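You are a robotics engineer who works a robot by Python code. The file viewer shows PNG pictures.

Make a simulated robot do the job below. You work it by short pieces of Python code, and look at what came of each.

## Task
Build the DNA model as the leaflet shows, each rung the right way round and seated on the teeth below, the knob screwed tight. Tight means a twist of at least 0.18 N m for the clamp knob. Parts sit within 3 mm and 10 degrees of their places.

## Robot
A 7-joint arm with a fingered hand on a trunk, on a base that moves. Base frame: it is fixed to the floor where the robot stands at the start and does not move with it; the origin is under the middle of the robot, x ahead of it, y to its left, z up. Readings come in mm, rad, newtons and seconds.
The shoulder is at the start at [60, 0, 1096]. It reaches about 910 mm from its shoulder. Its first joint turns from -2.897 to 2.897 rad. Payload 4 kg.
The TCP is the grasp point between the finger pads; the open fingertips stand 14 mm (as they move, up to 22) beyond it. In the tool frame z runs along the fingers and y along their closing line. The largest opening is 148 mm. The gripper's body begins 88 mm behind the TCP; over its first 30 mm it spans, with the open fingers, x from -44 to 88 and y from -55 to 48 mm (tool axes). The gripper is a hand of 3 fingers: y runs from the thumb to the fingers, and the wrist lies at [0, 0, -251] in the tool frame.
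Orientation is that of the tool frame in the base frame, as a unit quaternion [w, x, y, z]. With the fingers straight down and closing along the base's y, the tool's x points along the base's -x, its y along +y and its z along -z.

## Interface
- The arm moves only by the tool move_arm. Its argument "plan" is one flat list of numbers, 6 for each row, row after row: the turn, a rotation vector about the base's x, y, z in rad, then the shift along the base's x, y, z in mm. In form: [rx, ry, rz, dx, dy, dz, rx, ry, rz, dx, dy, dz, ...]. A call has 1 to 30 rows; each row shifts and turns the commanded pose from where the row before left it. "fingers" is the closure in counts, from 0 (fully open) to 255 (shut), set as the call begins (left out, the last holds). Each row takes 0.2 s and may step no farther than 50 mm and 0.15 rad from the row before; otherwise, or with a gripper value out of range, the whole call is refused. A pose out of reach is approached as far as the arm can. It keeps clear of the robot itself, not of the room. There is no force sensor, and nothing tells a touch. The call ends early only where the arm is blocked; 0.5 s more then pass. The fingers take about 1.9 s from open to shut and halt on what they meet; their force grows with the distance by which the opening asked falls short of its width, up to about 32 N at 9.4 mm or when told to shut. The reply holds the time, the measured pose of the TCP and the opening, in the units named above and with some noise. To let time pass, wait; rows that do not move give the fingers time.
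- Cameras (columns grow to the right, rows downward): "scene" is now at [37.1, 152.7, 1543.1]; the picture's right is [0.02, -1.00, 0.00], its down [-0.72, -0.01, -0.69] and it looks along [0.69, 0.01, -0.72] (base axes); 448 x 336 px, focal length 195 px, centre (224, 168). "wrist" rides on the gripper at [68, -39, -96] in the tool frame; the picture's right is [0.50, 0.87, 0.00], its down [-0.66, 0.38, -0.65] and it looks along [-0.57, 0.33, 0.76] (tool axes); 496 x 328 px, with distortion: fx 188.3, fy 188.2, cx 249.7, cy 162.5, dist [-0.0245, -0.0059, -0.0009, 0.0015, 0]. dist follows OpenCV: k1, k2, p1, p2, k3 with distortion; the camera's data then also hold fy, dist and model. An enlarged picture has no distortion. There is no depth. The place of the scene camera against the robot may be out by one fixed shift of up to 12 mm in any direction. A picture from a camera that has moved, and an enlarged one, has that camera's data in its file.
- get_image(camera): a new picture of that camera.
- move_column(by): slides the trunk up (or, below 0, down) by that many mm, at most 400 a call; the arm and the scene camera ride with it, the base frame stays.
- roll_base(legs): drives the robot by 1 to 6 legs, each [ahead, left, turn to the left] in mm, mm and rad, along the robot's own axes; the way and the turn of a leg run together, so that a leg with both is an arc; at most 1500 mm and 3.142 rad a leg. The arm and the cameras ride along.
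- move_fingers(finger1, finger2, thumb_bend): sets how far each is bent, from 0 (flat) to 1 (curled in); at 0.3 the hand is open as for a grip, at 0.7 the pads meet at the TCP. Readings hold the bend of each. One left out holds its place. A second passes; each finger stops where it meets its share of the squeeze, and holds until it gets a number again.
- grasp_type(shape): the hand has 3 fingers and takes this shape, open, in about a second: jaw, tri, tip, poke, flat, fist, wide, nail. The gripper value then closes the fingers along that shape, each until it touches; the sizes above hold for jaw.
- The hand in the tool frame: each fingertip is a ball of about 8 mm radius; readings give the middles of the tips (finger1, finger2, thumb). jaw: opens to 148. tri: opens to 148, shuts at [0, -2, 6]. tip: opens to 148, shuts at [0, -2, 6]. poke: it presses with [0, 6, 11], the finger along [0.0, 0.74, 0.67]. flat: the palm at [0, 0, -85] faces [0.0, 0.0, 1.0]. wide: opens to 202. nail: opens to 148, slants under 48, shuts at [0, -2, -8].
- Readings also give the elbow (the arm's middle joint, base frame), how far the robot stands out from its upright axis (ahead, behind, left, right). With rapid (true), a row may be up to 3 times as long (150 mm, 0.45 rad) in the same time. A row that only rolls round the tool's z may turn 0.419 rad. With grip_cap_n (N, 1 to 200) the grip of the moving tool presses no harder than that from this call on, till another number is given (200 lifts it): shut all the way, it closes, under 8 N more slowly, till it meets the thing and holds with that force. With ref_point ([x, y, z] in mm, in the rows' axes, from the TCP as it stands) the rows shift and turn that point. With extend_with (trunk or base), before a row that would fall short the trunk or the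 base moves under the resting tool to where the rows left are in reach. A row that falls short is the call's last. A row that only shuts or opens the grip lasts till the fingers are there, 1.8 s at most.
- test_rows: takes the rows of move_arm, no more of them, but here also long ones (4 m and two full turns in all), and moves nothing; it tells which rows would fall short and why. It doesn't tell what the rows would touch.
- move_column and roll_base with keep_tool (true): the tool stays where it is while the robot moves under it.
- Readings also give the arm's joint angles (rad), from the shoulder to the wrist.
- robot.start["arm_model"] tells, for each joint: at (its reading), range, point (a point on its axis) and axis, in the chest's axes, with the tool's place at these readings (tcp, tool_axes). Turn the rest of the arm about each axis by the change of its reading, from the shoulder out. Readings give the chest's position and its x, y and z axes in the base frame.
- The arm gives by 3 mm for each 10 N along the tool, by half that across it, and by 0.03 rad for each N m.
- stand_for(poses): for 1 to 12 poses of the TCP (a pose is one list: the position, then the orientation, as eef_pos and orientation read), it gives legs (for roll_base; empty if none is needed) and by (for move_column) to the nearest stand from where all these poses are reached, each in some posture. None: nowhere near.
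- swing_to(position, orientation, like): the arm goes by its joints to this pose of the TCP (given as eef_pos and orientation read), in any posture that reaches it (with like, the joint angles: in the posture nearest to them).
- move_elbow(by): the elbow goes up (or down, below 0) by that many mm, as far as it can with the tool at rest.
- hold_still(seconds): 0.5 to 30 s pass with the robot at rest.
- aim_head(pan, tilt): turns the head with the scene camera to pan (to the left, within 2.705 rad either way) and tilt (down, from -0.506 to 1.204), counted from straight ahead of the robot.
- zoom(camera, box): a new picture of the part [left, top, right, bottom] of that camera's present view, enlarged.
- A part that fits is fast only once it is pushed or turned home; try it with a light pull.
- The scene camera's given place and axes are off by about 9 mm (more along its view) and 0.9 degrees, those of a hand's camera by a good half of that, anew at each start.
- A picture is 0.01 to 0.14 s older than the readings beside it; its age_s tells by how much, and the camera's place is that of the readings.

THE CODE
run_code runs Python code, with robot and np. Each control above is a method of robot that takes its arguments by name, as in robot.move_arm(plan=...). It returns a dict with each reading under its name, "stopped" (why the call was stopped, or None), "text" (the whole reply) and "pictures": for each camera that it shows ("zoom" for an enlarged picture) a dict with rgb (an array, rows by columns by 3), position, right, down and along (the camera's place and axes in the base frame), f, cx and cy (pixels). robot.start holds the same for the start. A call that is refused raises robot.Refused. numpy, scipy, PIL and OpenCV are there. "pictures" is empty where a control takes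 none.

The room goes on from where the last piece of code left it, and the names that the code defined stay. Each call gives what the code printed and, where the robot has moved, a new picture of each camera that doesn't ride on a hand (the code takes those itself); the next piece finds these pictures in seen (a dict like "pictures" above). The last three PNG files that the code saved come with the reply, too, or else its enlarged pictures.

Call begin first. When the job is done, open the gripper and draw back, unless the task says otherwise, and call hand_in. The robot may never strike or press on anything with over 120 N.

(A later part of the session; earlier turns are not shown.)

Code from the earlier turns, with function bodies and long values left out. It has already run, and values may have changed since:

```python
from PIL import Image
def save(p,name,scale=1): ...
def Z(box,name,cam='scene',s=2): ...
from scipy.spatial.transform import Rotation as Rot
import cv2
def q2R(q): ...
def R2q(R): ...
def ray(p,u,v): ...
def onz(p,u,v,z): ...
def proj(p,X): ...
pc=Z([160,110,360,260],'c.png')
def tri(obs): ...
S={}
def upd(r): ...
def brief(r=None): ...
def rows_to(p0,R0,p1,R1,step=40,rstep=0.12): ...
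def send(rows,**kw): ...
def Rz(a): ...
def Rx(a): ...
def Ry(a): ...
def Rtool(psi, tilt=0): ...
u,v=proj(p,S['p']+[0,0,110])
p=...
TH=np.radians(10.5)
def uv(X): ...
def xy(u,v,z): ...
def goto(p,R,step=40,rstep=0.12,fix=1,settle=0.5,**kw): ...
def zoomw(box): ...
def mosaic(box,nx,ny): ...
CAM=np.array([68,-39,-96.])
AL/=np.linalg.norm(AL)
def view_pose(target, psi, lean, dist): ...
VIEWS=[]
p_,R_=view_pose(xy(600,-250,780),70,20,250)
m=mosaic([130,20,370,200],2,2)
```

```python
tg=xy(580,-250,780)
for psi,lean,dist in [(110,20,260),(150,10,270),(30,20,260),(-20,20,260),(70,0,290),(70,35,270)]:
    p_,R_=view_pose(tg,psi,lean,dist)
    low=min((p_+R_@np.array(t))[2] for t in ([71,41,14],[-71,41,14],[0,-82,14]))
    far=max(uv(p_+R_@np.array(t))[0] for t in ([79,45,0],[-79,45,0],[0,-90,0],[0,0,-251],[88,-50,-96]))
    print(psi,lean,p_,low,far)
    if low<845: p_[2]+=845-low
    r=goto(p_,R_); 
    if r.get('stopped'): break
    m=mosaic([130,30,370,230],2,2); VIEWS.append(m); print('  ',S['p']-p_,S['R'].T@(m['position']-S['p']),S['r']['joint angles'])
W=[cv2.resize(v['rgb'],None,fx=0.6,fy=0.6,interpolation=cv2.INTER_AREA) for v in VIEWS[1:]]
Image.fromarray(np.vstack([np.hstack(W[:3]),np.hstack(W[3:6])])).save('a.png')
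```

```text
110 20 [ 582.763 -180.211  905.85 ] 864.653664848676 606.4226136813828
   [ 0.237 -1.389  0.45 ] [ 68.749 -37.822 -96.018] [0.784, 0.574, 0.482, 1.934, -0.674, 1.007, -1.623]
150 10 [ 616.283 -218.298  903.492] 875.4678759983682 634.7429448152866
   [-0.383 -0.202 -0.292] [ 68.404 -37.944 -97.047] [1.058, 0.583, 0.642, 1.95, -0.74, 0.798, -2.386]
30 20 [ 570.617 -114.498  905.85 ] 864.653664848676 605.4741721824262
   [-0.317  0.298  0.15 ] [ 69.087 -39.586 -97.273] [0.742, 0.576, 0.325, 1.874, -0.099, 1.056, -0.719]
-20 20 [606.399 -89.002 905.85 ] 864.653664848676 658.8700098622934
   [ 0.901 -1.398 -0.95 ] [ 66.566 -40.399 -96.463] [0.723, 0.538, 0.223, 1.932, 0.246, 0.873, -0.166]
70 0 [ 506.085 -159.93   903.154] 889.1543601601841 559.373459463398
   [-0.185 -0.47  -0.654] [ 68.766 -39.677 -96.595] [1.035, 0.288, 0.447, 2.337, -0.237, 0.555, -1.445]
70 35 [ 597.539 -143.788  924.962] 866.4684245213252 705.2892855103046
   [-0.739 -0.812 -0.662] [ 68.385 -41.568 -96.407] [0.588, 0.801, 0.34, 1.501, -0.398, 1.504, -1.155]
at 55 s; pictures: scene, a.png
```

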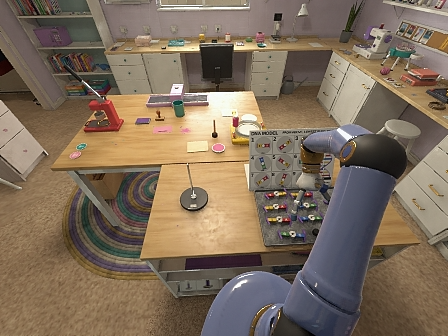

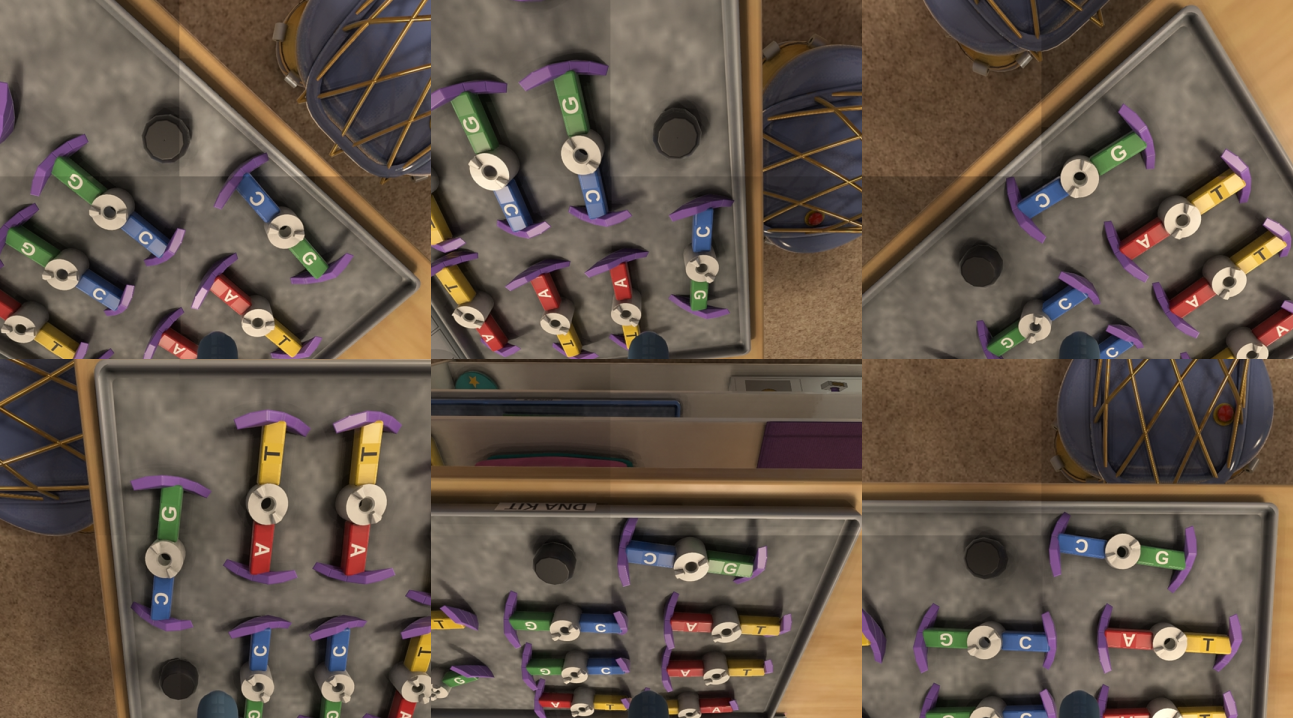

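```python
from scipy.optimize import least_squares
from scipy.ndimage import map_coordinates, gaussian_filter
def projv(p,X):
    d=np.asarray(X,float)-p['position']; z=d@p['along']; return np.stack([p['cx']+p['f']*(d@p['right'])/z,p['cy']+p['f']*(d@p['down'])/z],-1)
def sample(p,X,img=None):
    q=projv(p,X); img=p['rgb'] if img is None else img
    if img.ndim==2: return map_coordinates(img.astype(float),[q[...,1]-0.5,q[...,0]-0.5],order=1,mode='constant')
    return np.stack([map_coordinates(img[...,c].astype(float),[q[...,1]-0.5,q[...,0]-0.5],order=1,mode='constant') for c in range(3)],-1)
def ortho(p,c,half,res,ex=(0,-1,0),ey=(-1,0,0)):
    g=np.arange(-half,half,res)+res/2; A,B=np.meshgrid(g,g); X=np.array(c)+A[...,None]*np.array(ex)+B[...,None]*np.array(ey)
    return sample(p,X).clip(0,255).astype(np.uint8)
def fit_hub(p,c,r0=None,ex=np.array([1,0,0.]),ey=np.array([0,1,0.]),search=True):
    c=np.array(c,float); wh=p['rgb'].min(2).astype(float)
    if search:
        g=np.arange(-26,26,0.5);A,B=np.meshgrid(g,g); I=sample(p,c+A[...,None]*ex+B[...,None]*ey,wh)
        k=np.arange(-15,15.1,0.5);KA,KB=np.meshgrid(k,k);rr=np.hypot(KA,KB); K=((rr<11)&(rr>5.5)).astype(np.float32);K/=K.sum()
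        C=cv2.filter2D(I.astype(np.float32),-1,K); C[np.hypot(A,B)>14]=0; j=np.unravel_index(C.argmax(),C.shape); 
        if C.max()<110: return None
        c=c+A[j]*ex+B[j]*ey
    wh=gaussian_filter(wh,0.6)
    for it in range(2):
        th=np.linspace(0,2*np.pi,120,endpoint=False); rs=np.arange(9,15.5,0.05)
        X=c+rs[None,:,None]*(np.cos(th)[:,None,None]*ex+np.sin(th)[:,None,None]*ey)
        I=sample(p,X,wh); G=-np.gradient(gaussian_filter(I,(0,2)),axis=1); j=G.argmax(1); 
        P=np.stack([rs[j]*np.cos(th),rs[j]*np.sin(th)],1)
        s=least_squares(lambda x:np.hypot(*(P-x[:2]).T)-x[2],[0,0,12],loss='cauchy',f_scale=0.15)
        c=c+s.x[0]*ex+s.x[1]*ey; inl=np.mean(np.abs(s.fun)<0.3)
    return c,s.x[2],inl
HUB={n:xy(a,b,785) for n,(a,b) in dict(AT1=(740.5,-197.8),AT2=(733.5,-318),GC1=(704,-474),AT3=(671,-177.5),GC2=(670.7,-320),AT4=(607,-176.5),GC3=(606,-317.5),AT5=(605,-460.7),GC4=(536.7,-214)).items()}
OBS=[]
for i,v in enumerate(VIEWS):
    for n,c in HUB.items():
        q=projv(v,c); H,W_=v['rgb'].shape[:2]
        if not(30<q[0]<W_-30 and 30<q[1]<H-30): continue
        f=fit_hub(v,c)
        if f is None: continue
        print(i,n,f[0],round(f[1],2),round(f[2],2))
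        if f[2]>0.6: OBS.append((i,n,projv(v,f[0])))
```

```text
0 AT4 [635.787 -63.522 785.   ] 13.6 0.98
0 GC3 [ 660.798 -209.219  785.   ] 13.56 0.78
0 GC4 [ 570.763 -114.128  785.   ] 13.59 0.98
1 AT2 [ 790.508 -185.722  785.   ] 13.57 0.78
1 GC2 [ 725.062 -196.952  785.   ] 13.53 0.79
1 AT4 [634.724 -62.533 785.   ] 13.62 0.92
1 GC3 [ 659.641 -208.237  785.   ] 13.54 0.83
1 GC4 [ 569.853 -113.127  785.   ] 13.59 0.83
2 AT1 [776.459 -60.767 785.   ] 13.6 0.79
2 AT3 [699.32  -51.975 785.   ] 13.61 0.83
2 GC2 [ 724.275 -197.692  785.   ] 13.54 0.87
2 AT4 [633.831 -63.004 785.   ] 13.63 0.78
2 GC3 [ 658.955 -208.892  785.   ] 13.54 0.93
2 GC4 [ 568.93  -113.413  785.   ] 13.62 0.78
3 AT1 [777.201 -58.781 785.   ] 11.24 0.1
3 AT3 [705.891 -52.541 785.   ] 13.66 0.79
3 AT4 [639.941 -64.009 785.   ] 13.63 0.83
3 GC3 [ 664.948 -209.749  785.   ] 13.61 0.78
3 GC4 [ 574.791 -114.685  785.   ] 13.64 0.82
4 AT2 [ 792.27  -187.194  785.   ] 11.93 0.25
4 AT3 [703.708 -56.66  785.   ] 13.59 0.81
4 GC2 [ 729.349 -202.828  785.   ] 13.65 0.76
4 AT4 [637.947 -68.063 785.   ] 13.58 0.82
4 GC3 [ 663.323 -214.068  785.   ] 13.67 0.76
4 GC4 [ 573.102 -118.63   785.   ] 13.6 0.78
5 AT3 [705.092 -50.547 785.   ] 13.84 0.68
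5 GC2 [ 728.996 -197.002  785.   ] 13.66 0.71
5 AT4 [638.866 -62.211 785.   ] 13.75 0.76
5 GC3 [ 663.099 -208.39   785.   ] 13.62 0.78
5 GC4 [ 573.384 -113.288  785.   ] 13.64 0.86
6 AT4 [636.634 -65.213 785.   ] 13.6 0.96
6 GC3 [ 661.564 -210.826  785.   ] 13.58 0.77
6 GC4 [ 571.781 -115.737  785.   ] 13.62 0.85
at 55 s; pictures: none, as the robot has not moved
```

```python
def camR(p): return np.stack([p['right'],p['down'],p['along']],1)
def orth(M):
    U,_,Vt=np.linalg.svd(M); return U@Vt
# nominal camera rotation in the tool frame
RC0=orth(sum(v['tR'].T@camR(v) for v in VIEWS)); print(RC0, [np.round(Rot.from_matrix(orth(RC0.T@v['tR'].T@camR(v))).as_rotvec(),4) for v in VIEWS])
TC0=np.mean([v['tR'].T@(v['position']-v['tp']) for v in VIEWS],0); print(TC0)
def corr(p,x,mode='cam'):
    if mode=='cam': Rc=orth(camR(p)); o=np.array(p['position'])
    else: Rc=p['tR']@RC0; o=p['tp']+p['tR']@TC0
    o=o+Rc@x[:3]; Rc=Rc@Rot.from_rotvec(x[3:6]).as_matrix()
    q=dict(p); q.update(position=o,right=Rc[:,0],down=Rc[:,1],along=Rc[:,2]); 
    if len(x)>6: q['f']=p['f']*(1+x[6])
    return q
names=sorted({o[1] for o in OBS})
for mode in ('cam','tcp'):
  for nx in (6,7):
    def res(x):
        V=[corr(v,x[:nx],mode) for v in VIEWS]; P=x[nx:].reshape(-1,3)
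        return np.concatenate([projv(V[i],P[names.index(n)])-q for i,n,q in OBS])
    s=least_squares(res,np.r_[np.zeros(nx),np.concatenate([HUB[n] for n in names])],x_scale='jac')
    cov=np.linalg.inv(s.jac.T@s.jac)*np.mean(s.fun**2)
    print(mode,nx,'rms px',np.sqrt(np.mean(s.fun**2)),s.x[:3],np.round(s.x[3:nx]*1000,1),np.sqrt(np.diag(cov))[:3]); print(s.x[nx:].reshape(-1,3))
    if mode=='cam' and nx==6: XC=s.x[:6].copy()
```

```text
[[ 0.499 -0.656 -0.566]
 [ 0.867  0.377  0.327]
 [-0.001 -0.653  0.757]] [array([ 0.002, -0.001,  0.002]), array([ 0.   , -0.001, -0.001]), array([-0.002,  0.   , -0.001]), array([0.002, 0.   , 0.   ]), array([-0.003,  0.001, -0.001]), array([ 0., -0., -0.]), array([0.   , 0.001, 0.001])]
[ 68.45  -39.499 -96.528]
cam 6 rms px 1.3944212334797705 [-1.513 -0.771 10.295] [  1.   -2.9 -11.6] [1.285 1.222 3.914]
[[-12268.579 -17653.434  18983.017]
 [  5432.084    350.312  -3903.908]
 [   695.888    -58.132    787.803]
 [   633.788    -69.742    787.155]
 [   721.238   -196.261    787.348]
 [   659.136   -207.772    787.253]
 [   572.705   -118.28     786.993]]
code13:22: RuntimeWarning: invalid value encountered in sqrt
  print(mode,nx,'rms px',np.sqrt(np.mean(s.fun**2)),s.x[:3],np.round(s.x[3:nx]*1000,1),np.sqrt(np.diag(cov))[:3]); print(s.x[nx:].reshape(-1,3))
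cam 7 rms px 1.3797167236522678 [-1.443 -1.689  6.737] [ -3.1  -3.  -12.7  24.2] [1.284 1.445 5.035]
[[-2731.004 -4891.874  5787.201]
 [ -493.142  -343.964  2091.611]
 [  695.099   -58.791   787.771]
 [  633.612   -70.353   787.193]
 [  720.359  -195.611   787.331]
 [  658.882  -207.108   787.27 ]
 [  573.086  -118.498   787.036]]
tcp 6 rms px 0.6781011427743721 [-0.082  0.582  4.879] [ 3.  -8.3 -2.9] [0.65  0.615 1.933]
[[-1112.44  -2546.904  3393.838]
 [-1234.843  -394.688  2828.99 ]
 [  700.674   -56.79    786.523]
 [  636.603   -67.794   786.663]
 [  725.199  -198.627   786.339]
 [  661.295  -209.598   786.619]
 [  573.497  -116.974   786.681]]
tcp 7 rms px 0.6776118437190723 [-0.066  0.468  4.389] [ 2.5 -8.3 -3.1  3.1] [0.652 0.725 2.536]
[[ 15013.243  18692.101 -18924.877]
 [-60981.671  -6584.153  63217.078]
 [   700.578    -56.868    786.518]
 [   636.581    -67.866    786.667]
 [   725.096   -198.547    786.336]
 [   661.266   -209.517    786.621]
 [   573.542   -117.001    786.686]]
at 55 s; pictures: none, as the robot has not moved
```

```python
def base_pose():
    r=S['r']; c=np.array(r['chest position']); ax=r['chest axes'][0]; return c,np.arctan2(ax[1],ax[0])
def base_to(u,v,**kw):
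    c,h=base_pose(); d=xy(u,v,0)-c; d=Rz(-h)@d
    r=upd(robot.roll_base(legs=[[float(d[0]),float(d[1]),float(TH-h)]],**kw)); r=upd(robot.hold_still(seconds=0.5)); c,h=base_pose(); print('base',uv(c),np.degrees(h)); return r
goto(xy(520,-120,960),Rtool(70),fix=0)
base_to(160,130); brief()
upd(robot.aim_head(pan=0.0,tilt=0.8))
ST=xy(745,200,790); print(ST)
SV=[]
p_,R_=view_pose(ST+[0,0,0],70,0,260); print(uv(p_))
goto(p_,R_); m=mosaic([150,60,350,328],2,3); SV.append(m); save(m,'a.png')
```

```text
base [ 160.509  126.874 1095.   ] 10.392990598687762
t 60.0 p [511.2, 163.2, 958.2] q [0.002, 0.171, 0.985, 0.003] open 146.7 bend [0.3, 0.3, 0.3] 
  tips [[71.2, 41.2, 5.5], [-71.2, 40.6, 6.3], [0.5, -81.9, 5.8]] J [0.702, 0.129, 0.541, 2.299, -0.091, 0.731, -1.141]
[696.078 332.416 790.   ]
[653.112 200.373 890.483]
at 64 s; pictures: scene, a.png
```

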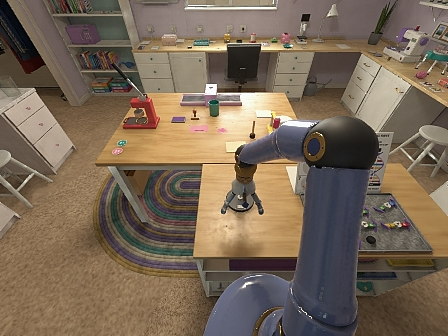

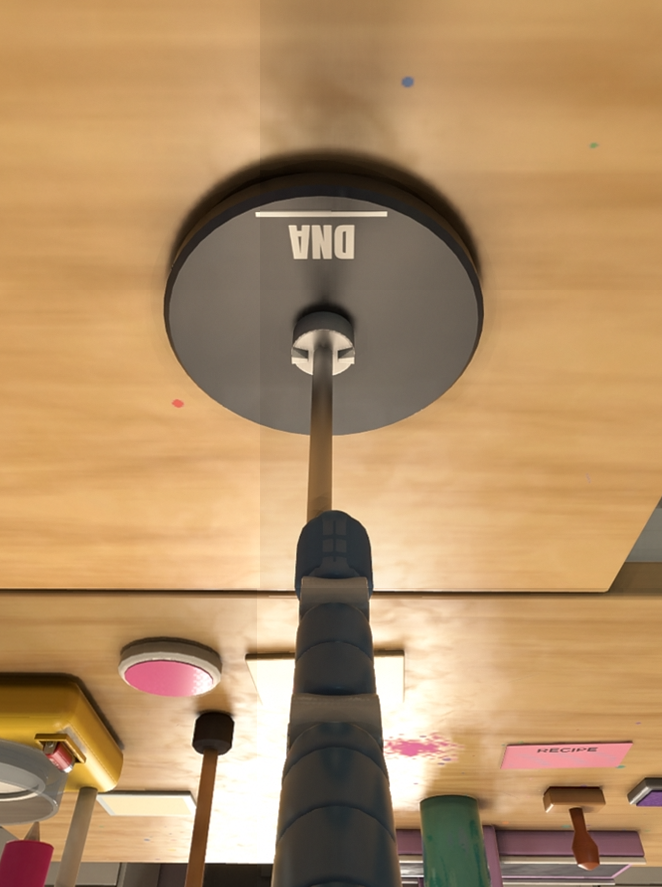

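```python
brief()
HE=np.array([-0.082,0.582,4.879,0.003,-0.0083,-0.0029])
def cal(p): return corr(p,HE,'tcp')
print('tip f2',uv(S['p']+S['R']@np.array(S['r']['fingertips'][1])))
goto(S['p']+xy(-45,0,0),S['R'],step=15)
m=mosaic([150,60,350,328],2,3); SV.append(m); save(m,'a.png')
m0=cal(SV[0]); 
print('hub',uv(onz(m0,323,352,793)),'reddot',uv(onz(m0,177.5,403,762)),'blue',uv(onz(m0,407.5,82,762)))
o=[ortho(cal(v),xy(745,200,778),110,0.35) for v in SV]; Image.fromarray(np.hstack(o)).save('b.png')
```

```text
t 63.9 p [605.1, 316.0, 891.0] q [-0.002, 0.175, 0.985, 0.001] open 146.7 bend [0.3, 0.3, 0.3] 
  tips [[71.2, 41.2, 5.5], [-71.2, 40.6, 6.3], [0.5, -81.9, 5.8]] J [0.199, 0.585, 0.469, 1.906, -0.375, 0.742, -0.552]
tip f2 [734.485 199.092 884.446]
hub [747.448 194.556 793.   ] reddot [809.18  117.871 762.   ] blue [650.17  225.683 762.   ]
at 66 s; pictures: scene, a.png, b.png
```

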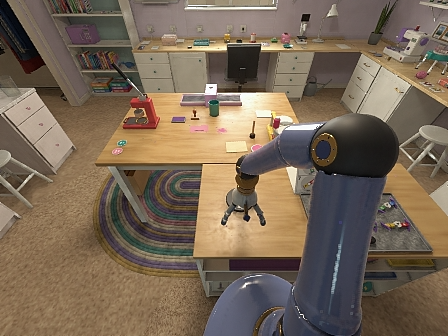

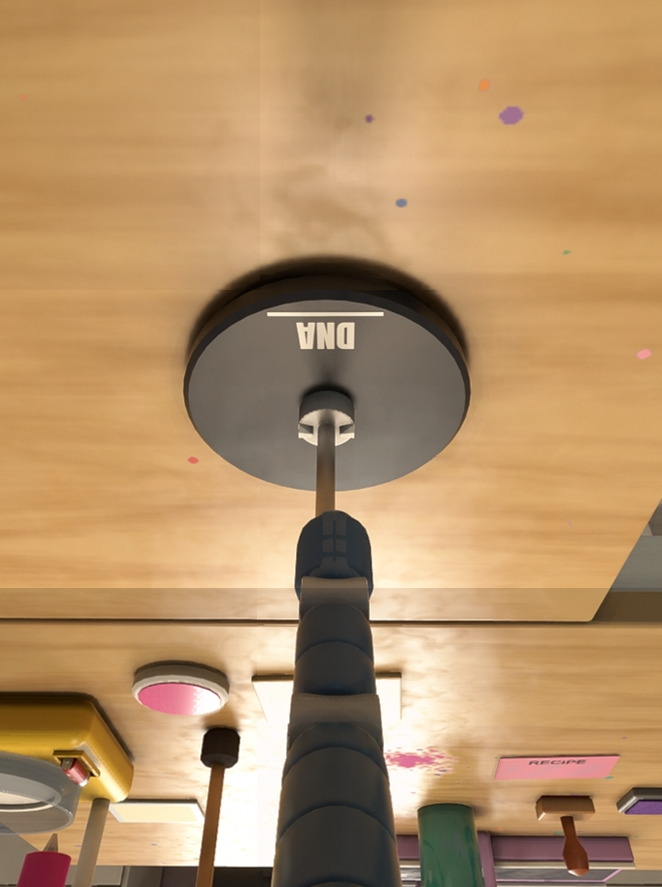

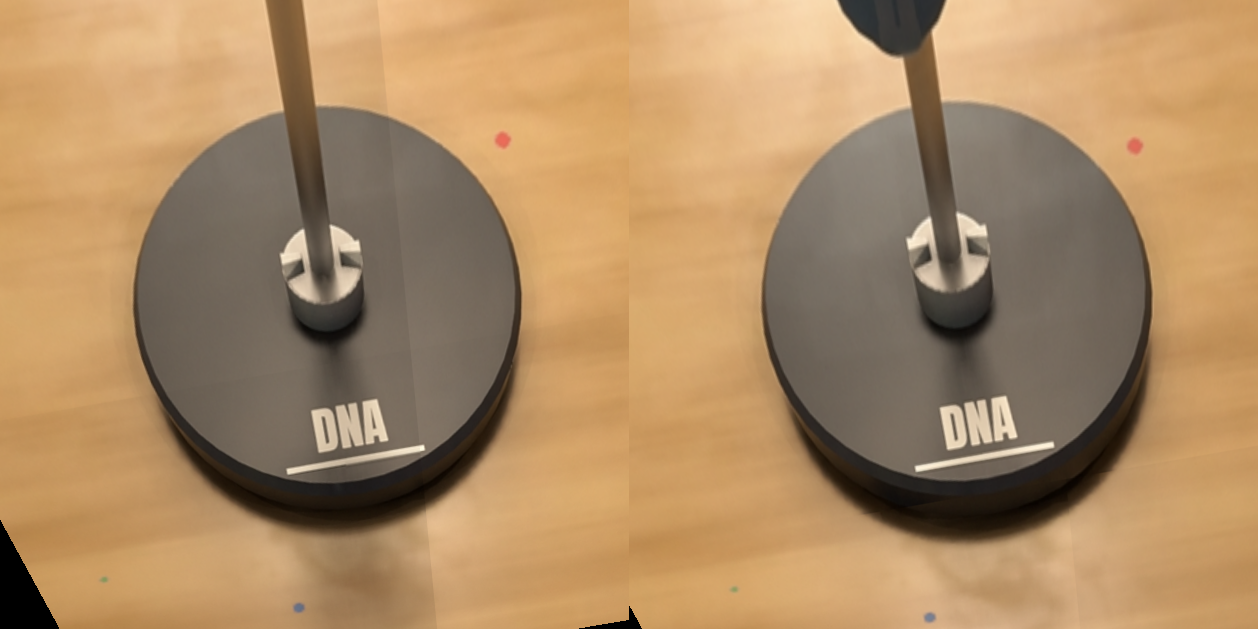

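```python
ROD=xy(748,194.5,0); RODTOP=1010
def hand_spheres(rt=82):
    L=[]
    for a in np.radians([30,150,270]):
        e=np.array([np.cos(a),np.sin(a),0]); k=max(55,0.45*rt+38)
        pts=[(rt,6,8.5),((rt+k)/2,-18,10),(k,-42,11),((k+40)/2,-65,11),(40,-88,12)]
        for r_,z,rad in pts: L.append(np.r_[e*r_+[0,0,z],rad])
    for z in (-100,-120,-140): 
        for a in np.radians(np.arange(0,360,15)): L.append([38*np.cos(a),38*np.sin(a),z,12])
    for z in (-170,-200,-230,-260): L.append([0,0,z,48])
    L.append([72,-41,-103,22])
    return np.array(L)
def clear_rod(p,R,rt=82):
    H=hand_spheres(rt); X=p+H[:,:3]@R.T; d=np.hypot(np.hypot(X[:,0]-ROD[0],X[:,1]-ROD[1]),np.maximum(0,X[:,2]-RODTOP))-H[:,3]-4
    return d.min()
def path_clear(p,R,rt=82):
    rv=Rot.from_matrix(R@S['R'].T).as_rotvec()
    return min(clear_rod(S['p']+(p-S['p'])*t,Rot.from_rotvec(rv*t).as_matrix()@S['R'],rt) for t in np.linspace(0,1,40))
def sgoto(p,R,rt=82,need=12,**kw):
    c=path_clear(np.array(p,float),R,rt)
    assert c>need,('clearance',c)
    return goto(np.array(p,float),R,**kw)
sgoto([S['p'][0],S['p'][1],1070],S['R'],fix=0)
TV=[]
for psi,lean,dist in [(70,0,215),(120,15,200),(10,15,200),(-40,0,215),(70,35,200)]:
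    p_,R_=view_pose(np.r_[ROD[:2],1005],psi,lean,dist)
    low=min((p_+R_@np.array(t))[2] for t in ([71,41,14],[-71,41,14],[0,-82,14]))
    if low<1035: p_[2]+=1035-low
    r=sgoto(p_,R_); 
    if r.get('stopped'): break
    m=mosaic([170,10,330,200],1,2); TV.append(m); print(psi,lean,S['p']-p_,S['r']['joint angles'],m['rgb'].shape)
W=[cv2.resize(v['rgb'],None,fx=0.7,fy=0.7,interpolation=cv2.INTER_AREA) for v in TV]
Image.fromarray(np.hstack(W)).save('a.png')
```

```text
70 0 [0.37  0.371 1.923] [0.269, 0.407, 0.555, 1.552, -0.22, 1.248, -0.726] (560, 471, 3)
120 15 [ 0.004  0.371 -0.874] [0.188, 0.714, 0.651, 1.14, -0.525, 1.649, -1.503] (560, 471, 3)
10 15 [-0.857 -1.193 -0.774] [0.134, 0.62, 0.363, 1.208, 0.04, 1.435, 0.173] (560, 471, 3)
-40 0 [-0.581  0.608  0.223] [-0.15, 0.677, 0.152, 1.052, -0.096, 1.422, 1.161] (560, 471, 3)
large error 27.238491008685884
70 35 [ 8.285 24.109 -9.594] [-0.017, 1.002, 0.262, 0.482, 0.012, 2.009, -0.021] (560, 471, 3)
at 87 s; pictures: scene, a.png
```

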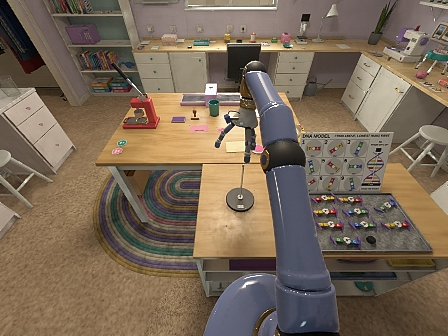

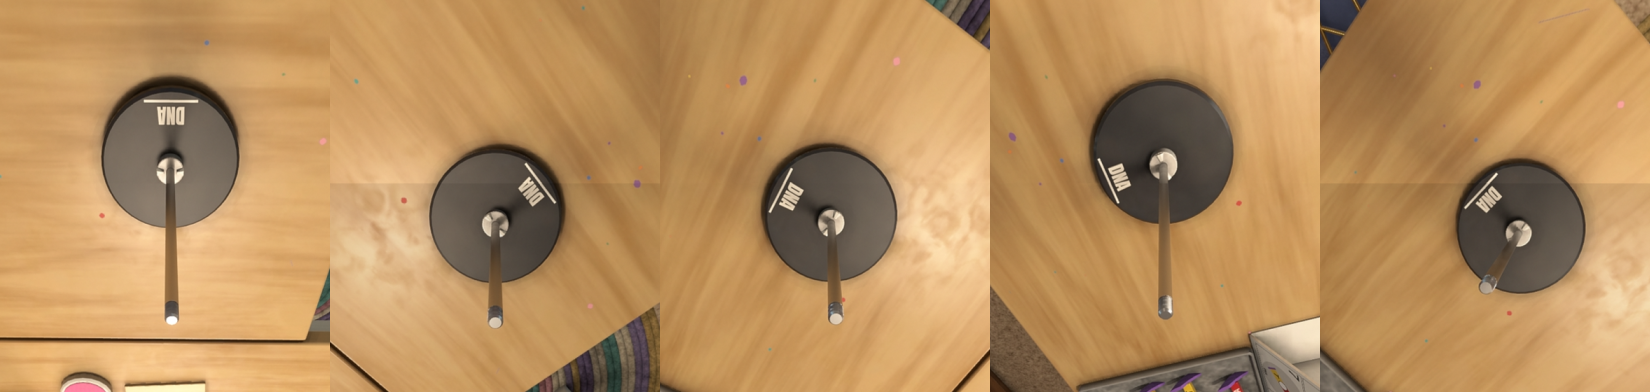

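```python
sgoto(xy(660,180,1090),Rtool(30),fix=2); brief()
def crop(p,X,h=30,s=5):
    q=projv(p,X); l,t=int(q[0])-h,int(q[1])-h
    im=Image.fromarray(p['rgb']).crop((l,t,l+2*h,t+2*h)).resize((2*h*s,2*h*s),Image.BICUBIC); return np.array(im),(l,t)
C=[crop(cal(v),np.r_[ROD[:2],1005]) for v in TV]
Image.fromarray(np.hstack([c[0] for c in C])).save('a.png'); print([c[1] for c in C])
```

```text
t 90.8 p [614.9, 295.6, 1091.2] q [-0.002, 0.501, 0.865, 0.002] open 146.7 bend [0.3, 0.3, 0.3] 
  tips [[71.2, 41.2, 5.5], [-71.2, 40.6, 6.3], [0.5, -81.9, 5.8]] J [0.093, 0.271, 0.257, 1.635, -0.066, 1.244, -0.162]
[(208, 417), (210, 421), (214, 421), (212, 421), (199, 376)]
at 91 s; pictures: scene, a.png
```

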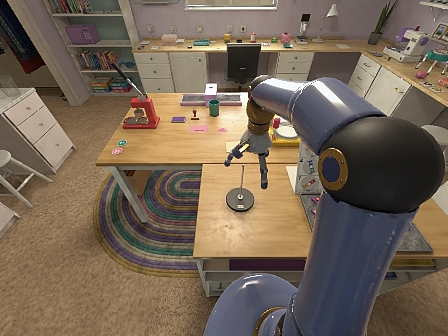

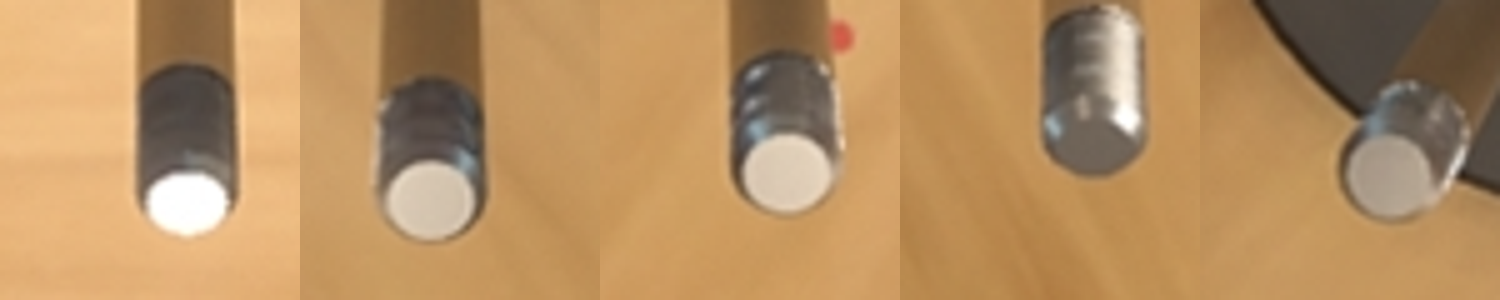

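```python
ALLV=VIEWS+SV+TV
OB=[o for o in OBS if o[1] not in('AT1','AT2')]
for k,(a,b) in enumerate([(187,204),(131,200),(188,172),(193,146),(188,176)]):
    OB.append((len(VIEWS)+2+k,'tip',np.array(C[k][1])+np.array([a,b])/5))
m1=cal(SV[1])
PT=dict(HUB); PT['tip']=np.r_[ROD[:2],1005]
DOTS={n:onz(m1,a,b,762) for n,(a,b) in dict(red=(193,460),blue=(401,203),purp=(511,115),pink=(644,353),p2=(369,119),green=(566,252)).items()}
def blob(p,X,h=14):
    q=projv(p,X); H,W_=p['rgb'].shape[:2]
    if not(h<q[0]<W_-h and h<q[1]<H-h): return None
    l,t=int(q[0])-h,int(q[1])-h; I=p['rgb'][t:t+2*h,l:l+2*h].astype(float)
    Cn=I/I.sum(2,keepdims=True); d=np.linalg.norm(Cn-np.median(Cn,(0,1)),axis=2); d=gaussian_filter(d,0.5)
    if d.max()<0.04: return None
    w=np.clip(d-0.4*d.max(),0,None); yy,xx=np.mgrid[:2*h,:2*h]+0.5
    c=np.array([(w*xx).sum(),(w*yy).sum()])/w.sum(); sp=np.sqrt((w*((xx-c[0])**2+(yy-c[1])**2)).sum()/w.sum())
    if sp>8: return None
    return c+[l,t]
for i in range(len(VIEWS),len(ALLV)):
    for n,X in DOTS.items():
        b=blob(cal(ALLV[i]),X,20 if n=='purp' else 12)
        if b is not None: OB.append((i,n,b))
PT.update(DOTS)
def BA(OB,ALLV,PT,nx=6,verbose=True):
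    names=sorted({o[1] for o in OB if sum(q[1]==o[1] for q in OB)>1}); OB=[o for o in OB if o[1] in names]; nv=len(ALLV)
    def res(x):
        D=x[nx:nx+6*nv].reshape(-1,6); P=x[nx+6*nv:].reshape(-1,3); V=[]
        for v,d in zip(ALLV,D):
            w=dict(v); w['tp']=v['tp']+d[:3]; w['tR']=Rot.from_rotvec(d[3:]).as_matrix()@v['tR']; V.append(corr(w,x[:nx],'tcp'))
        return np.concatenate([(projv(V[i],P[names.index(n)])-q)/0.3 for i,n,q in OB]+[(D/np.r_[[0.25]*3,[0.0015]*3]).ravel()])
    s=least_squares(res,np.r_[HE,np.zeros(nx-6+6*nv),np.concatenate([PT[n] for n in names])],x_scale='jac',loss='soft_l1')
    cov=np.linalg.pinv(s.jac.T@s.jac); sd=np.sqrt(np.diag(cov))
    P=dict(zip(names,s.x[nx+6*nv:].reshape(-1,3))); D=s.x[nx:nx+6*nv].reshape(-1,6)
    if verbose:
        print('HE',s.x[:3],np.round(s.x[3:nx]*1000,1),'sd',sd[:3],np.round(sd[3:nx]*1000,1),'rms',np.sqrt(np.mean(s.fun[:2*len(OB)]**2))*0.3)
        print('pose noise rms',D[:,:3].std(0),D[:,3:].std(0)*1000)
        for n in names: print(n,P[n],uv(P[n]),sum(q[1]==n for q in OB))
    return s.x[:nx],P,D
x7,P7,D7=BA(OB,ALLV,PT,7)
x6,P6,D6=BA(OB,ALLV,PT,6); print(np.c_[D6[:,:3],D6[:,3:]*1000])
```

```text
HE [-1.857  0.286  8.41 ] [  3.2  -0.7 -14.3   0.1] sd [0.419 0.444 1.385] [1.4 1.8 2.9 3.2] rms 0.7272474250533899
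pose noise rms [0.413 0.367 0.277] [0.815 0.918 0.91 ]
AT3 [698.504 -56.429 785.542] [ 676.524 -182.776  785.542] 4
AT4 [635.347 -68.214 785.633] [ 612.277 -182.855  785.633] 7
GC2 [ 724.526 -196.493  785.764] [ 676.586 -325.238  785.764] 4
GC3 [ 661.417 -208.194  785.779] [ 612.401 -325.241  785.779] 7
GC4 [ 573.471 -117.739  785.748] [ 542.412 -220.274  785.748] 7
blue [599.677 339.918 759.213] [651.581 224.944 759.213] 7
green [609.288 413.256 759.227] [674.396 295.302 759.227] 7
p2 [569.229 320.098 759.207] [618.031 211.004 759.207] 5
pink [655.776 473.216 759.354] [731.032 345.786 759.354] 5
purp [558.779 369.805 759.175] [616.814 261.784 759.175] 5
red [776.741 265.284 759.957] [812.078 119.292 759.957] 7
tip [ 702.666  328.958 1006.464] [ 750.847  195.399 1006.464] 5
HE [-1.857  0.285  8.434] [  3.2  -0.7 -14.3] sd [0.419 0.443 1.111] [1.4 1.8 2.9] rms 0.7271367200090529
pose noise rms [0.413 0.367 0.278] [0.814 0.917 0.912]
AT3 [698.503 -56.43  785.543] [ 676.523 -182.777  785.543] 4
AT4 [635.347 -68.215 785.633] [ 612.277 -182.855  785.633] 7
GC2 [ 724.525 -196.494  785.764] [ 676.584 -325.238  785.764] 4
GC3 [ 661.416 -208.194  785.779] [ 612.4   -325.241  785.779] 7
GC4 [ 573.471 -117.738  785.747] [ 542.412 -220.273  785.747] 7
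blue [599.677 339.92  759.21 ] [651.58  224.946 759.21 ] 7
green [609.288 413.259 759.223] [674.396 295.305 759.223] 7
p2 [569.228 320.1   759.204] [618.029 211.006 759.204] 5
pink [655.777 473.221 759.351] [731.034 345.791 759.351] 5
purp [558.778 369.808 759.173] [616.814 261.786 759.173] 5
red [776.746 265.281 759.949] [812.083 119.288 759.949] 7
tip [ 702.667  328.958 1006.465] [ 750.848  195.399 1006.465] 5
[[-0.181  0.084 -0.086  1.109  1.102 -1.41 ]
 [ 0.347  0.104 -0.228  0.129 -0.407  0.024]
 [-0.084 -0.031  0.351  0.658  0.457  0.541]
 [-1.079  0.177  0.321  0.464 -0.011 -0.265]
 [-0.016 -0.018 -0.03  -1.084 -0.358  0.399]
 [ 0.215 -0.475 -0.344 -1.184  0.827 -0.215]
 [ 0.137 -0.051  0.086 -0.251 -0.825 -0.359]
 [-0.334  0.176  0.182  0.009 -0.436 -0.197]
 [ 0.376  0.021 -0.772 -0.539  0.244 -1.033]
 [-0.094 -1.267 -0.166 -0.467 -0.426 -2.31 ]
 [-0.068 -0.017  0.132 -1.461  1.926  0.398]
 [ 0.801  0.118  0.024  1.47  -1.167  1.271]
 [-0.288 -0.187  0.079 -0.299  1.953  0.271]
 [ 0.103  0.17   0.013 -0.036  0.091  0.969]]
at 91 s; pictures: none, as the robot has not moved
```

```python
def resid(OB,x,P,D):
    out=[]
    for i,n,q in OB:
        if n not in P: out.append(0); continue
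        v=ALLV[i];d=D[i];w=dict(v); w['tp']=v['tp']+d[:3]; w['tR']=Rot.from_rotvec(d[3:]).as_matrix()@v['tR']
        out.append(np.linalg.norm(projv(corr(w,x,'tcp'),P[n])-q))
    return np.array(out)
e=resid(OB,x6,P6,D6); print([(o[0],o[1],round(a,1)) for o,a in zip(OB,e) if a>0.5])
OB2=[o for o,a in zip(OB,e) if a<1.0]
x6,P6,D6=BA(OB2,ALLV,PT,6); print(np.c_[D6[:,:3],D6[:,3:]*1000])
x7,P7,D7=BA(OB2,ALLV,PT,7)
```

```text
[(11, 'red', np.float64(8.5))]
HE [-1.825  0.206  8.665] [  3.1  -0.8 -14. ] sd [0.417 0.446 1.108] [1.4 1.8 2.8] rms 0.11643254165939881
pose noise rms [0.413 0.376 0.285] [0.744 0.926 0.857]
AT3 [698.481 -56.499 785.426] [ 676.489 -182.841  785.426] 4
AT4 [635.354 -68.256 785.513] [ 612.277 -182.897  785.513] 7
GC2 [ 724.445 -196.504  785.644] [ 676.505 -325.233  785.644] 4
GC3 [ 661.365 -208.177  785.658] [ 612.353 -325.216  785.658] 7
GC4 [ 573.493 -117.734  785.624] [ 542.434 -220.273  785.624] 7
blue [599.729 339.903 759.302] [651.629 224.919 759.302] 7
green [609.36  413.169 759.285] [674.451 295.203 759.285] 7
p2 [569.3   320.112 759.317] [618.103 211.005 759.317] 5
pink [655.855 473.053 759.396] [731.079 345.612 759.396] 5
purp [558.882 369.766 759.284] [616.908 261.726 759.284] 5
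red [776.733 265.348 759.83 ] [812.083 119.356 759.83 ] 6
tip [ 702.638  328.923 1006.332] [ 750.814  195.37  1006.332] 5
[[-0.184  0.082 -0.08   1.096  1.092 -1.42 ]
 [ 0.349  0.113 -0.226  0.155 -0.398  0.036]
 [-0.089 -0.034  0.35   0.642  0.467  0.574]
 [-1.07   0.174  0.322  0.464 -0.007 -0.27 ]
 [-0.016 -0.027 -0.03  -1.114 -0.35   0.385]
 [ 0.197 -0.468 -0.354 -1.237  0.875 -0.195]
 [ 0.158 -0.043  0.081 -0.209 -0.919 -0.373]
 [-0.286  0.175  0.158  0.053 -0.412 -0.051]
 [ 0.48   0.022 -0.798 -0.39   0.301 -0.989]
 [-0.095 -1.302 -0.223 -0.553 -0.36  -2.151]
 [-0.074 -0.028  0.108 -1.538  1.947  0.504]
 [ 0.759  0.176  0.113  0.727 -1.101  0.2  ]
 [-0.326 -0.195  0.075 -0.162  2.019  0.669]
 [ 0.093  0.134 -0.003  0.049  0.128  1.205]]
HE [-1.826  0.214  8.481] [  3.2  -0.8 -14.1   0.7] sd [0.418 0.447 1.358] [1.4 1.8 2.9 3.1] rms 0.11697959665314825
pose noise rms [0.412 0.377 0.283] [0.752 0.934 0.844]
AT3 [698.483 -56.492 785.416] [ 676.492 -182.835  785.416] 4
AT4 [635.353 -68.255 785.512] [ 612.276 -182.896  785.512] 7
GC2 [ 724.456 -196.498  785.639] [ 676.516 -325.229  785.639] 4
GC3 [ 661.372 -208.177  785.661] [ 612.36  -325.216  785.661] 7
GC4 [ 573.491 -117.739  785.633] [ 542.432 -220.278  785.633] 7
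blue [599.734 339.888 759.334] [651.631 224.904 759.334] 7
green [609.361 413.146 759.314] [674.447 295.18  759.314] 7
p2 [569.313 320.098 759.338] [618.113 210.989 759.338] 5
pink [655.844 473.013 759.422] [731.062 345.575 759.422] 5
purp [558.889 369.748 759.302] [616.912 261.707 759.302] 5
red [776.686 265.374 759.897] [812.041 119.39  759.897] 6
tip [ 702.63   328.924 1006.326] [ 750.806  195.372 1006.326] 5
at 91 s; pictures: none, as the robot has not moved
```

```python
HE=x6.copy(); ROD=np.r_[P6['tip'][:2],0]; RODTOP=1006.3; TABLE=759.4
def adj(i):
    v=ALLV[i];d=D6[i];w=dict(v); w['tp']=v['tp']+d[:3]; w['tR']=Rot.from_rotvec(d[3:]).as_matrix()@v['tR']; return cal(w)
A=[adj(i) for i in range(len(ALLV))]
def crop2(p,X,hw,hh,s):
    q=projv(p,X); l,t=int(q[0])-hw,int(q[1])-hh
    return np.array(Image.fromarray(p['rgb']).crop((l,t,l+2*hw,t+2*hh)).resize((2*hw*s,2*hh*s),Image.BICUBIC)),(l,t)
g=P6['GC4']-[0,0,10]
c0,o0=crop2(A[0],g,180,110,3); c5,o5=crop2(A[5],g,180,110,3); c3,o3=crop2(A[3],g,180,140,3)
Image.fromarray(c0).save('a.png');Image.fromarray(c5).save('b.png');Image.fromarray(c3).save('c.png'); print(o0,o5,o3)
```

```text
(302, 206) (251, 224) (182, 153)
at 91 s; pictures: a.png, b.png, c.png
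```

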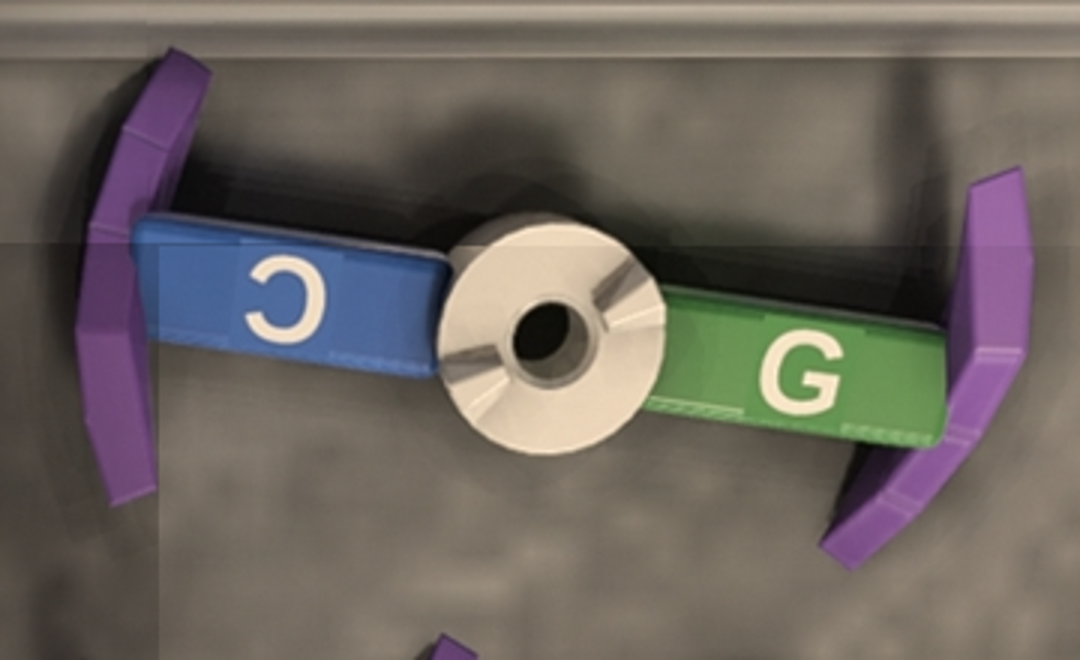

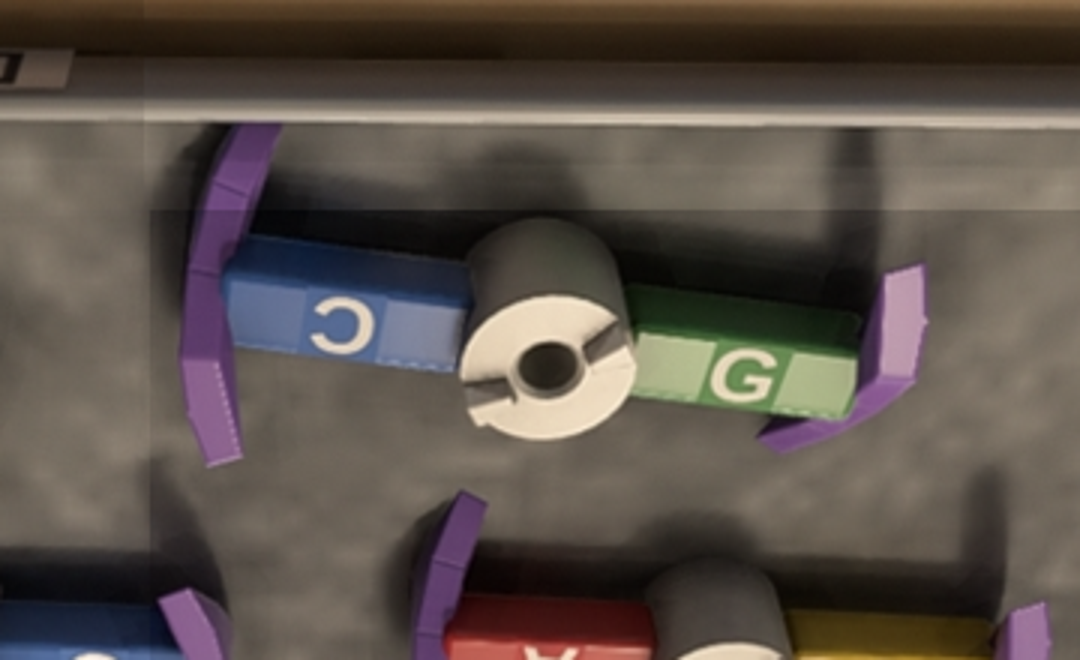

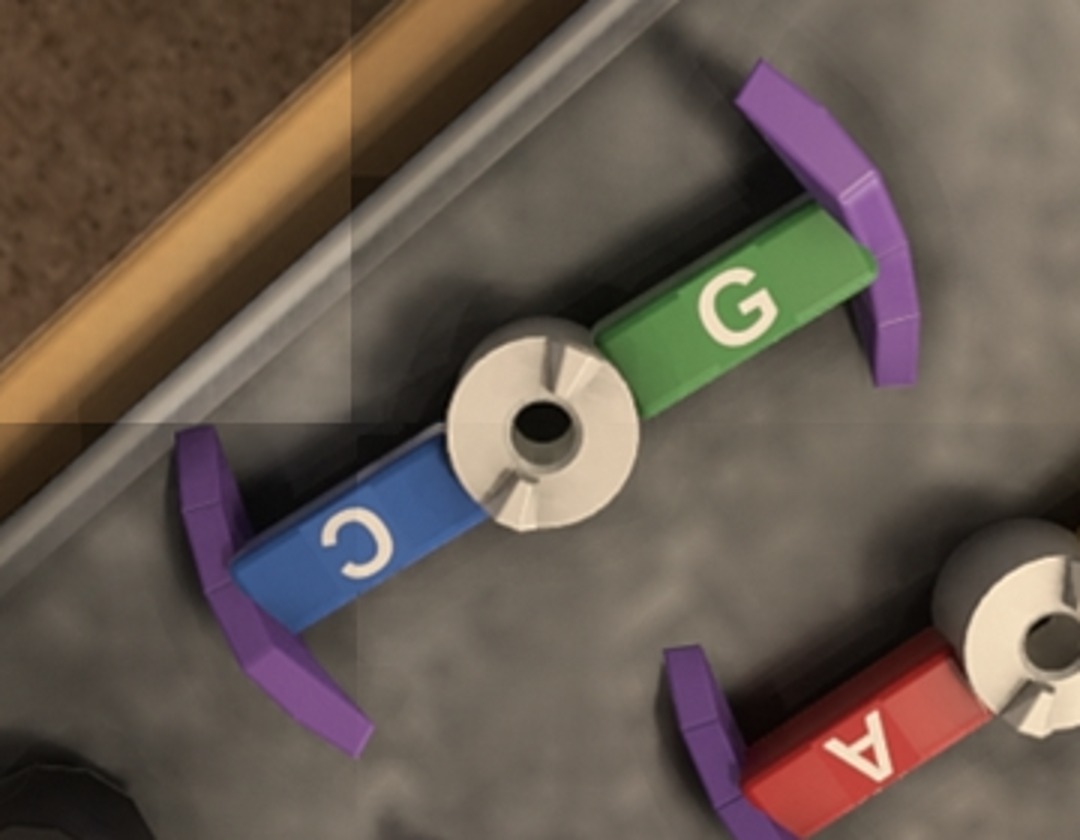

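```python
def T3(a=None,b=None,c=None):
    o=[]
    for v,off,q in ((A[0],o0,a),(A[5],o5,b),(A[3],o3,c)):
        if q: o.append((v,off[0]+q[0]/3,off[1]+q[1]/3))
    return tri(o)
F=dict(Gc=T3((800,374),(742,377),(738,308)),Cc=T3((285,299),(342,325),(357,543)),
 Gtop_out=T3((1020,167),(923,264),(763,59)),Gtop_in=T3((971,185),(886,273),(736,102)),
 Ctop_out=T3((112,505),(207,466),(358,756)),Ctop_in=T3((156,488),(242,457),(374,729)),
 Glow_out=T3((852,570),(783,453),(914,384)),Glow_in=T3((819,545),(757,436),(877,386)),
 Gmid_out=T3((1025,354),(916,380),(874,171)),Garm=T3((935,445),(845,418),(877,275)),
 tooth=T3((660,283),(628,338),(569,340)),hub=T3((552,339),(547,367),(544,433)),
 Garm_b=T3(None,(850,313),None) if 0 else (np.zeros(3),0))
h=F['hub'][0]; ax=F['Gc'][0]-F['Cc'][0]; ang=np.arctan2(ax[1],ax[0]); print(h,np.degrees(ang))
for k,(X,e) in F.items():
    L=Rz(-ang)@(X-h); print(k,L,'r',round(np.hypot(*L[:2]),1),'a',round(np.degrees(np.arctan2(L[1],L[0])),1),e)
o=ortho(A[0],np.r_[h[:2],F['Gc'][0][2]],66,0.15,ex=Rz(ang)[:,0],ey=-Rz(ang)[:,1]); Image.fromarray(o[200:680]).save('a.png')
o=ortho(A[0],h,16,0.05,ex=Rz(ang)[:,0],ey=-Rz(ang)[:,1]); Image.fromarray(o).save('b.png')
print('rod dia px', 100/5/TV[0]['f']*np.dot(P6['tip']-[0,0,6]-A[9]['position'],A[9]['along']))
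# hub bottom
for z in (761,762,763,764,765):
    th=np.linspace(0,6.28,200); q=projv(A[5],np.c_[h[0]+13.5*np.cos(th),h[1]+13.5*np.sin(th),np.full(200,z)]); print(z,(q[:,1].min()-o5[1])*3)
```

```text
[ 573.471 -117.645  784.779] 92.50502999455318
Gc [30.796 -0.18  -4.297] r 30.8 a -0.3 [0.17, 0.09, 0.15]
Cc [-31.192  -0.18   -4.289] r 31.2 a -179.7 [0.04, 0.14, 0.15]
Gtop_out [48.265 25.936  0.558] r 54.8 a 28.3 [0.24, 0.08, 0.19]
Gtop_in [43.302 23.429  0.528] r 49.2 a 28.4 [0.12, 0.42, 0.34]
Ctop_out [-48.314 -26.459   0.014] r 55.1 a -151.3 [0.13, 0.26, 0.3]
Ctop_in [-43.374 -23.627   0.684] r 49.4 a -151.4 [0.19, 0.12, 0.27]
Glow_out [ 48.493 -25.809 -20.732] r 54.9 a -28.0 [0.22, 0.47, 0.26]
Glow_in [ 43.592 -23.427 -21.585] r 49.5 a -28.3 [0.13, 0.19, 0.08]
Gmid_out [54.298  6.486  0.892] r 54.7 a 6.8 [0.24, 0.27, 0.23]
Garm [49.223 -6.235 -5.33 ] r 49.6 a -7.2 [0.14, 0.28, 0.15]
tooth [9.881 8.745 3.041] r 13.2 a 41.5 [0.68, 0.28, 0.46]
hub [0. 0. 0.] r 0.0 a 0.0 [0.18, 0.09, 0.16]
Garm_b [ 142.598  567.781 -784.779] r 585.4 a 75.9 0
rod dia px 7.700958526945089
761 206.21664254428856
762 209.52126813731485
763 212.84511893438355
764 216.18836319361873
765 219.55117114233985
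at 91 s; pictures: a.png, b.png
```

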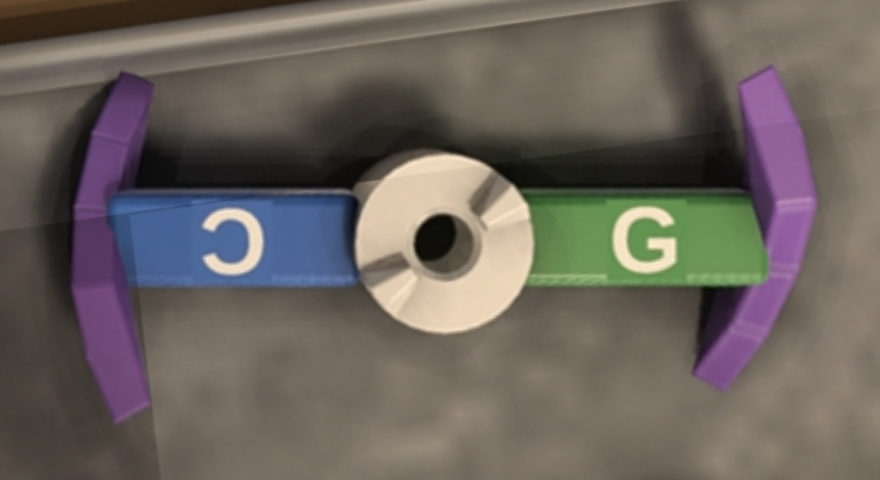

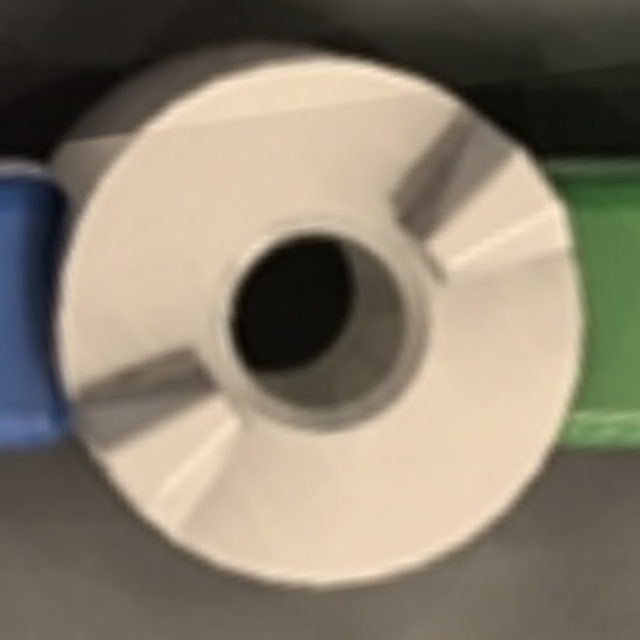

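```python
ims=[]
for z in (790,794):
    ims.append(np.hstack([ortho(A[i],np.r_[ROD[:2],z],20,0.125) for i in (7,8,9,10,11)]))
I=np.vstack(ims).copy()
for j in range(2):
    for i in range(5): cv2.circle(I,(160+320*i,160+320*j),int(13.2*8),(255,0,0),1)
Image.fromarray(I).save('a.png')
# white line on the stand
def line_ends(p,z=779):
    o=ortho(p,np.r_[ROD[:2],z],80,0.2,ex=(1,0,0),ey=(0,1,0)); g=np.arange(-80,80,0.2)+0.1; X,Y=np.meshgrid(g,g)
    U=X*np.cos(TH)+Y*np.sin(TH); V=-X*np.sin(TH)+Y*np.cos(TH); m=(o.min(2)>130)&(U<-53)&(U>-62)&(np.abs(V)<22)
    k=np.polyfit(V[m],U[m],1); return np.degrees(TH-np.arctan(k[0])),k[1],m.sum()
for i in range(7,14): print(i,line_ends(A[i]))
ps=robot.zoom(camera='scene',box=[290,120,410,210])['pictures']['zoom']; save(ps,'b.png',2)
```

```text
7 (np.float64(10.516147557857327), np.float64(-57.718416802391), np.int64(2755))
8 (np.float64(10.741968797944164), np.float64(-57.71320167229331), np.int64(3033))
9 (np.float64(10.576774637840622), np.float64(-57.684076782470115), np.int64(2760))
10 (np.float64(10.571035078696728), np.float64(-57.75098536447522), np.int64(2361))
11 (np.float64(10.826628233790098), np.float64(-57.717977342487096), np.int64(2415))
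12 (np.float64(10.576488352867022), np.float64(-57.6432097288182), np.int64(2392))
13 (np.float64(10.924992713224198), np.float64(-57.7653733578293), np.int64(2332))
at 91 s; pictures: a.png, b.png
```

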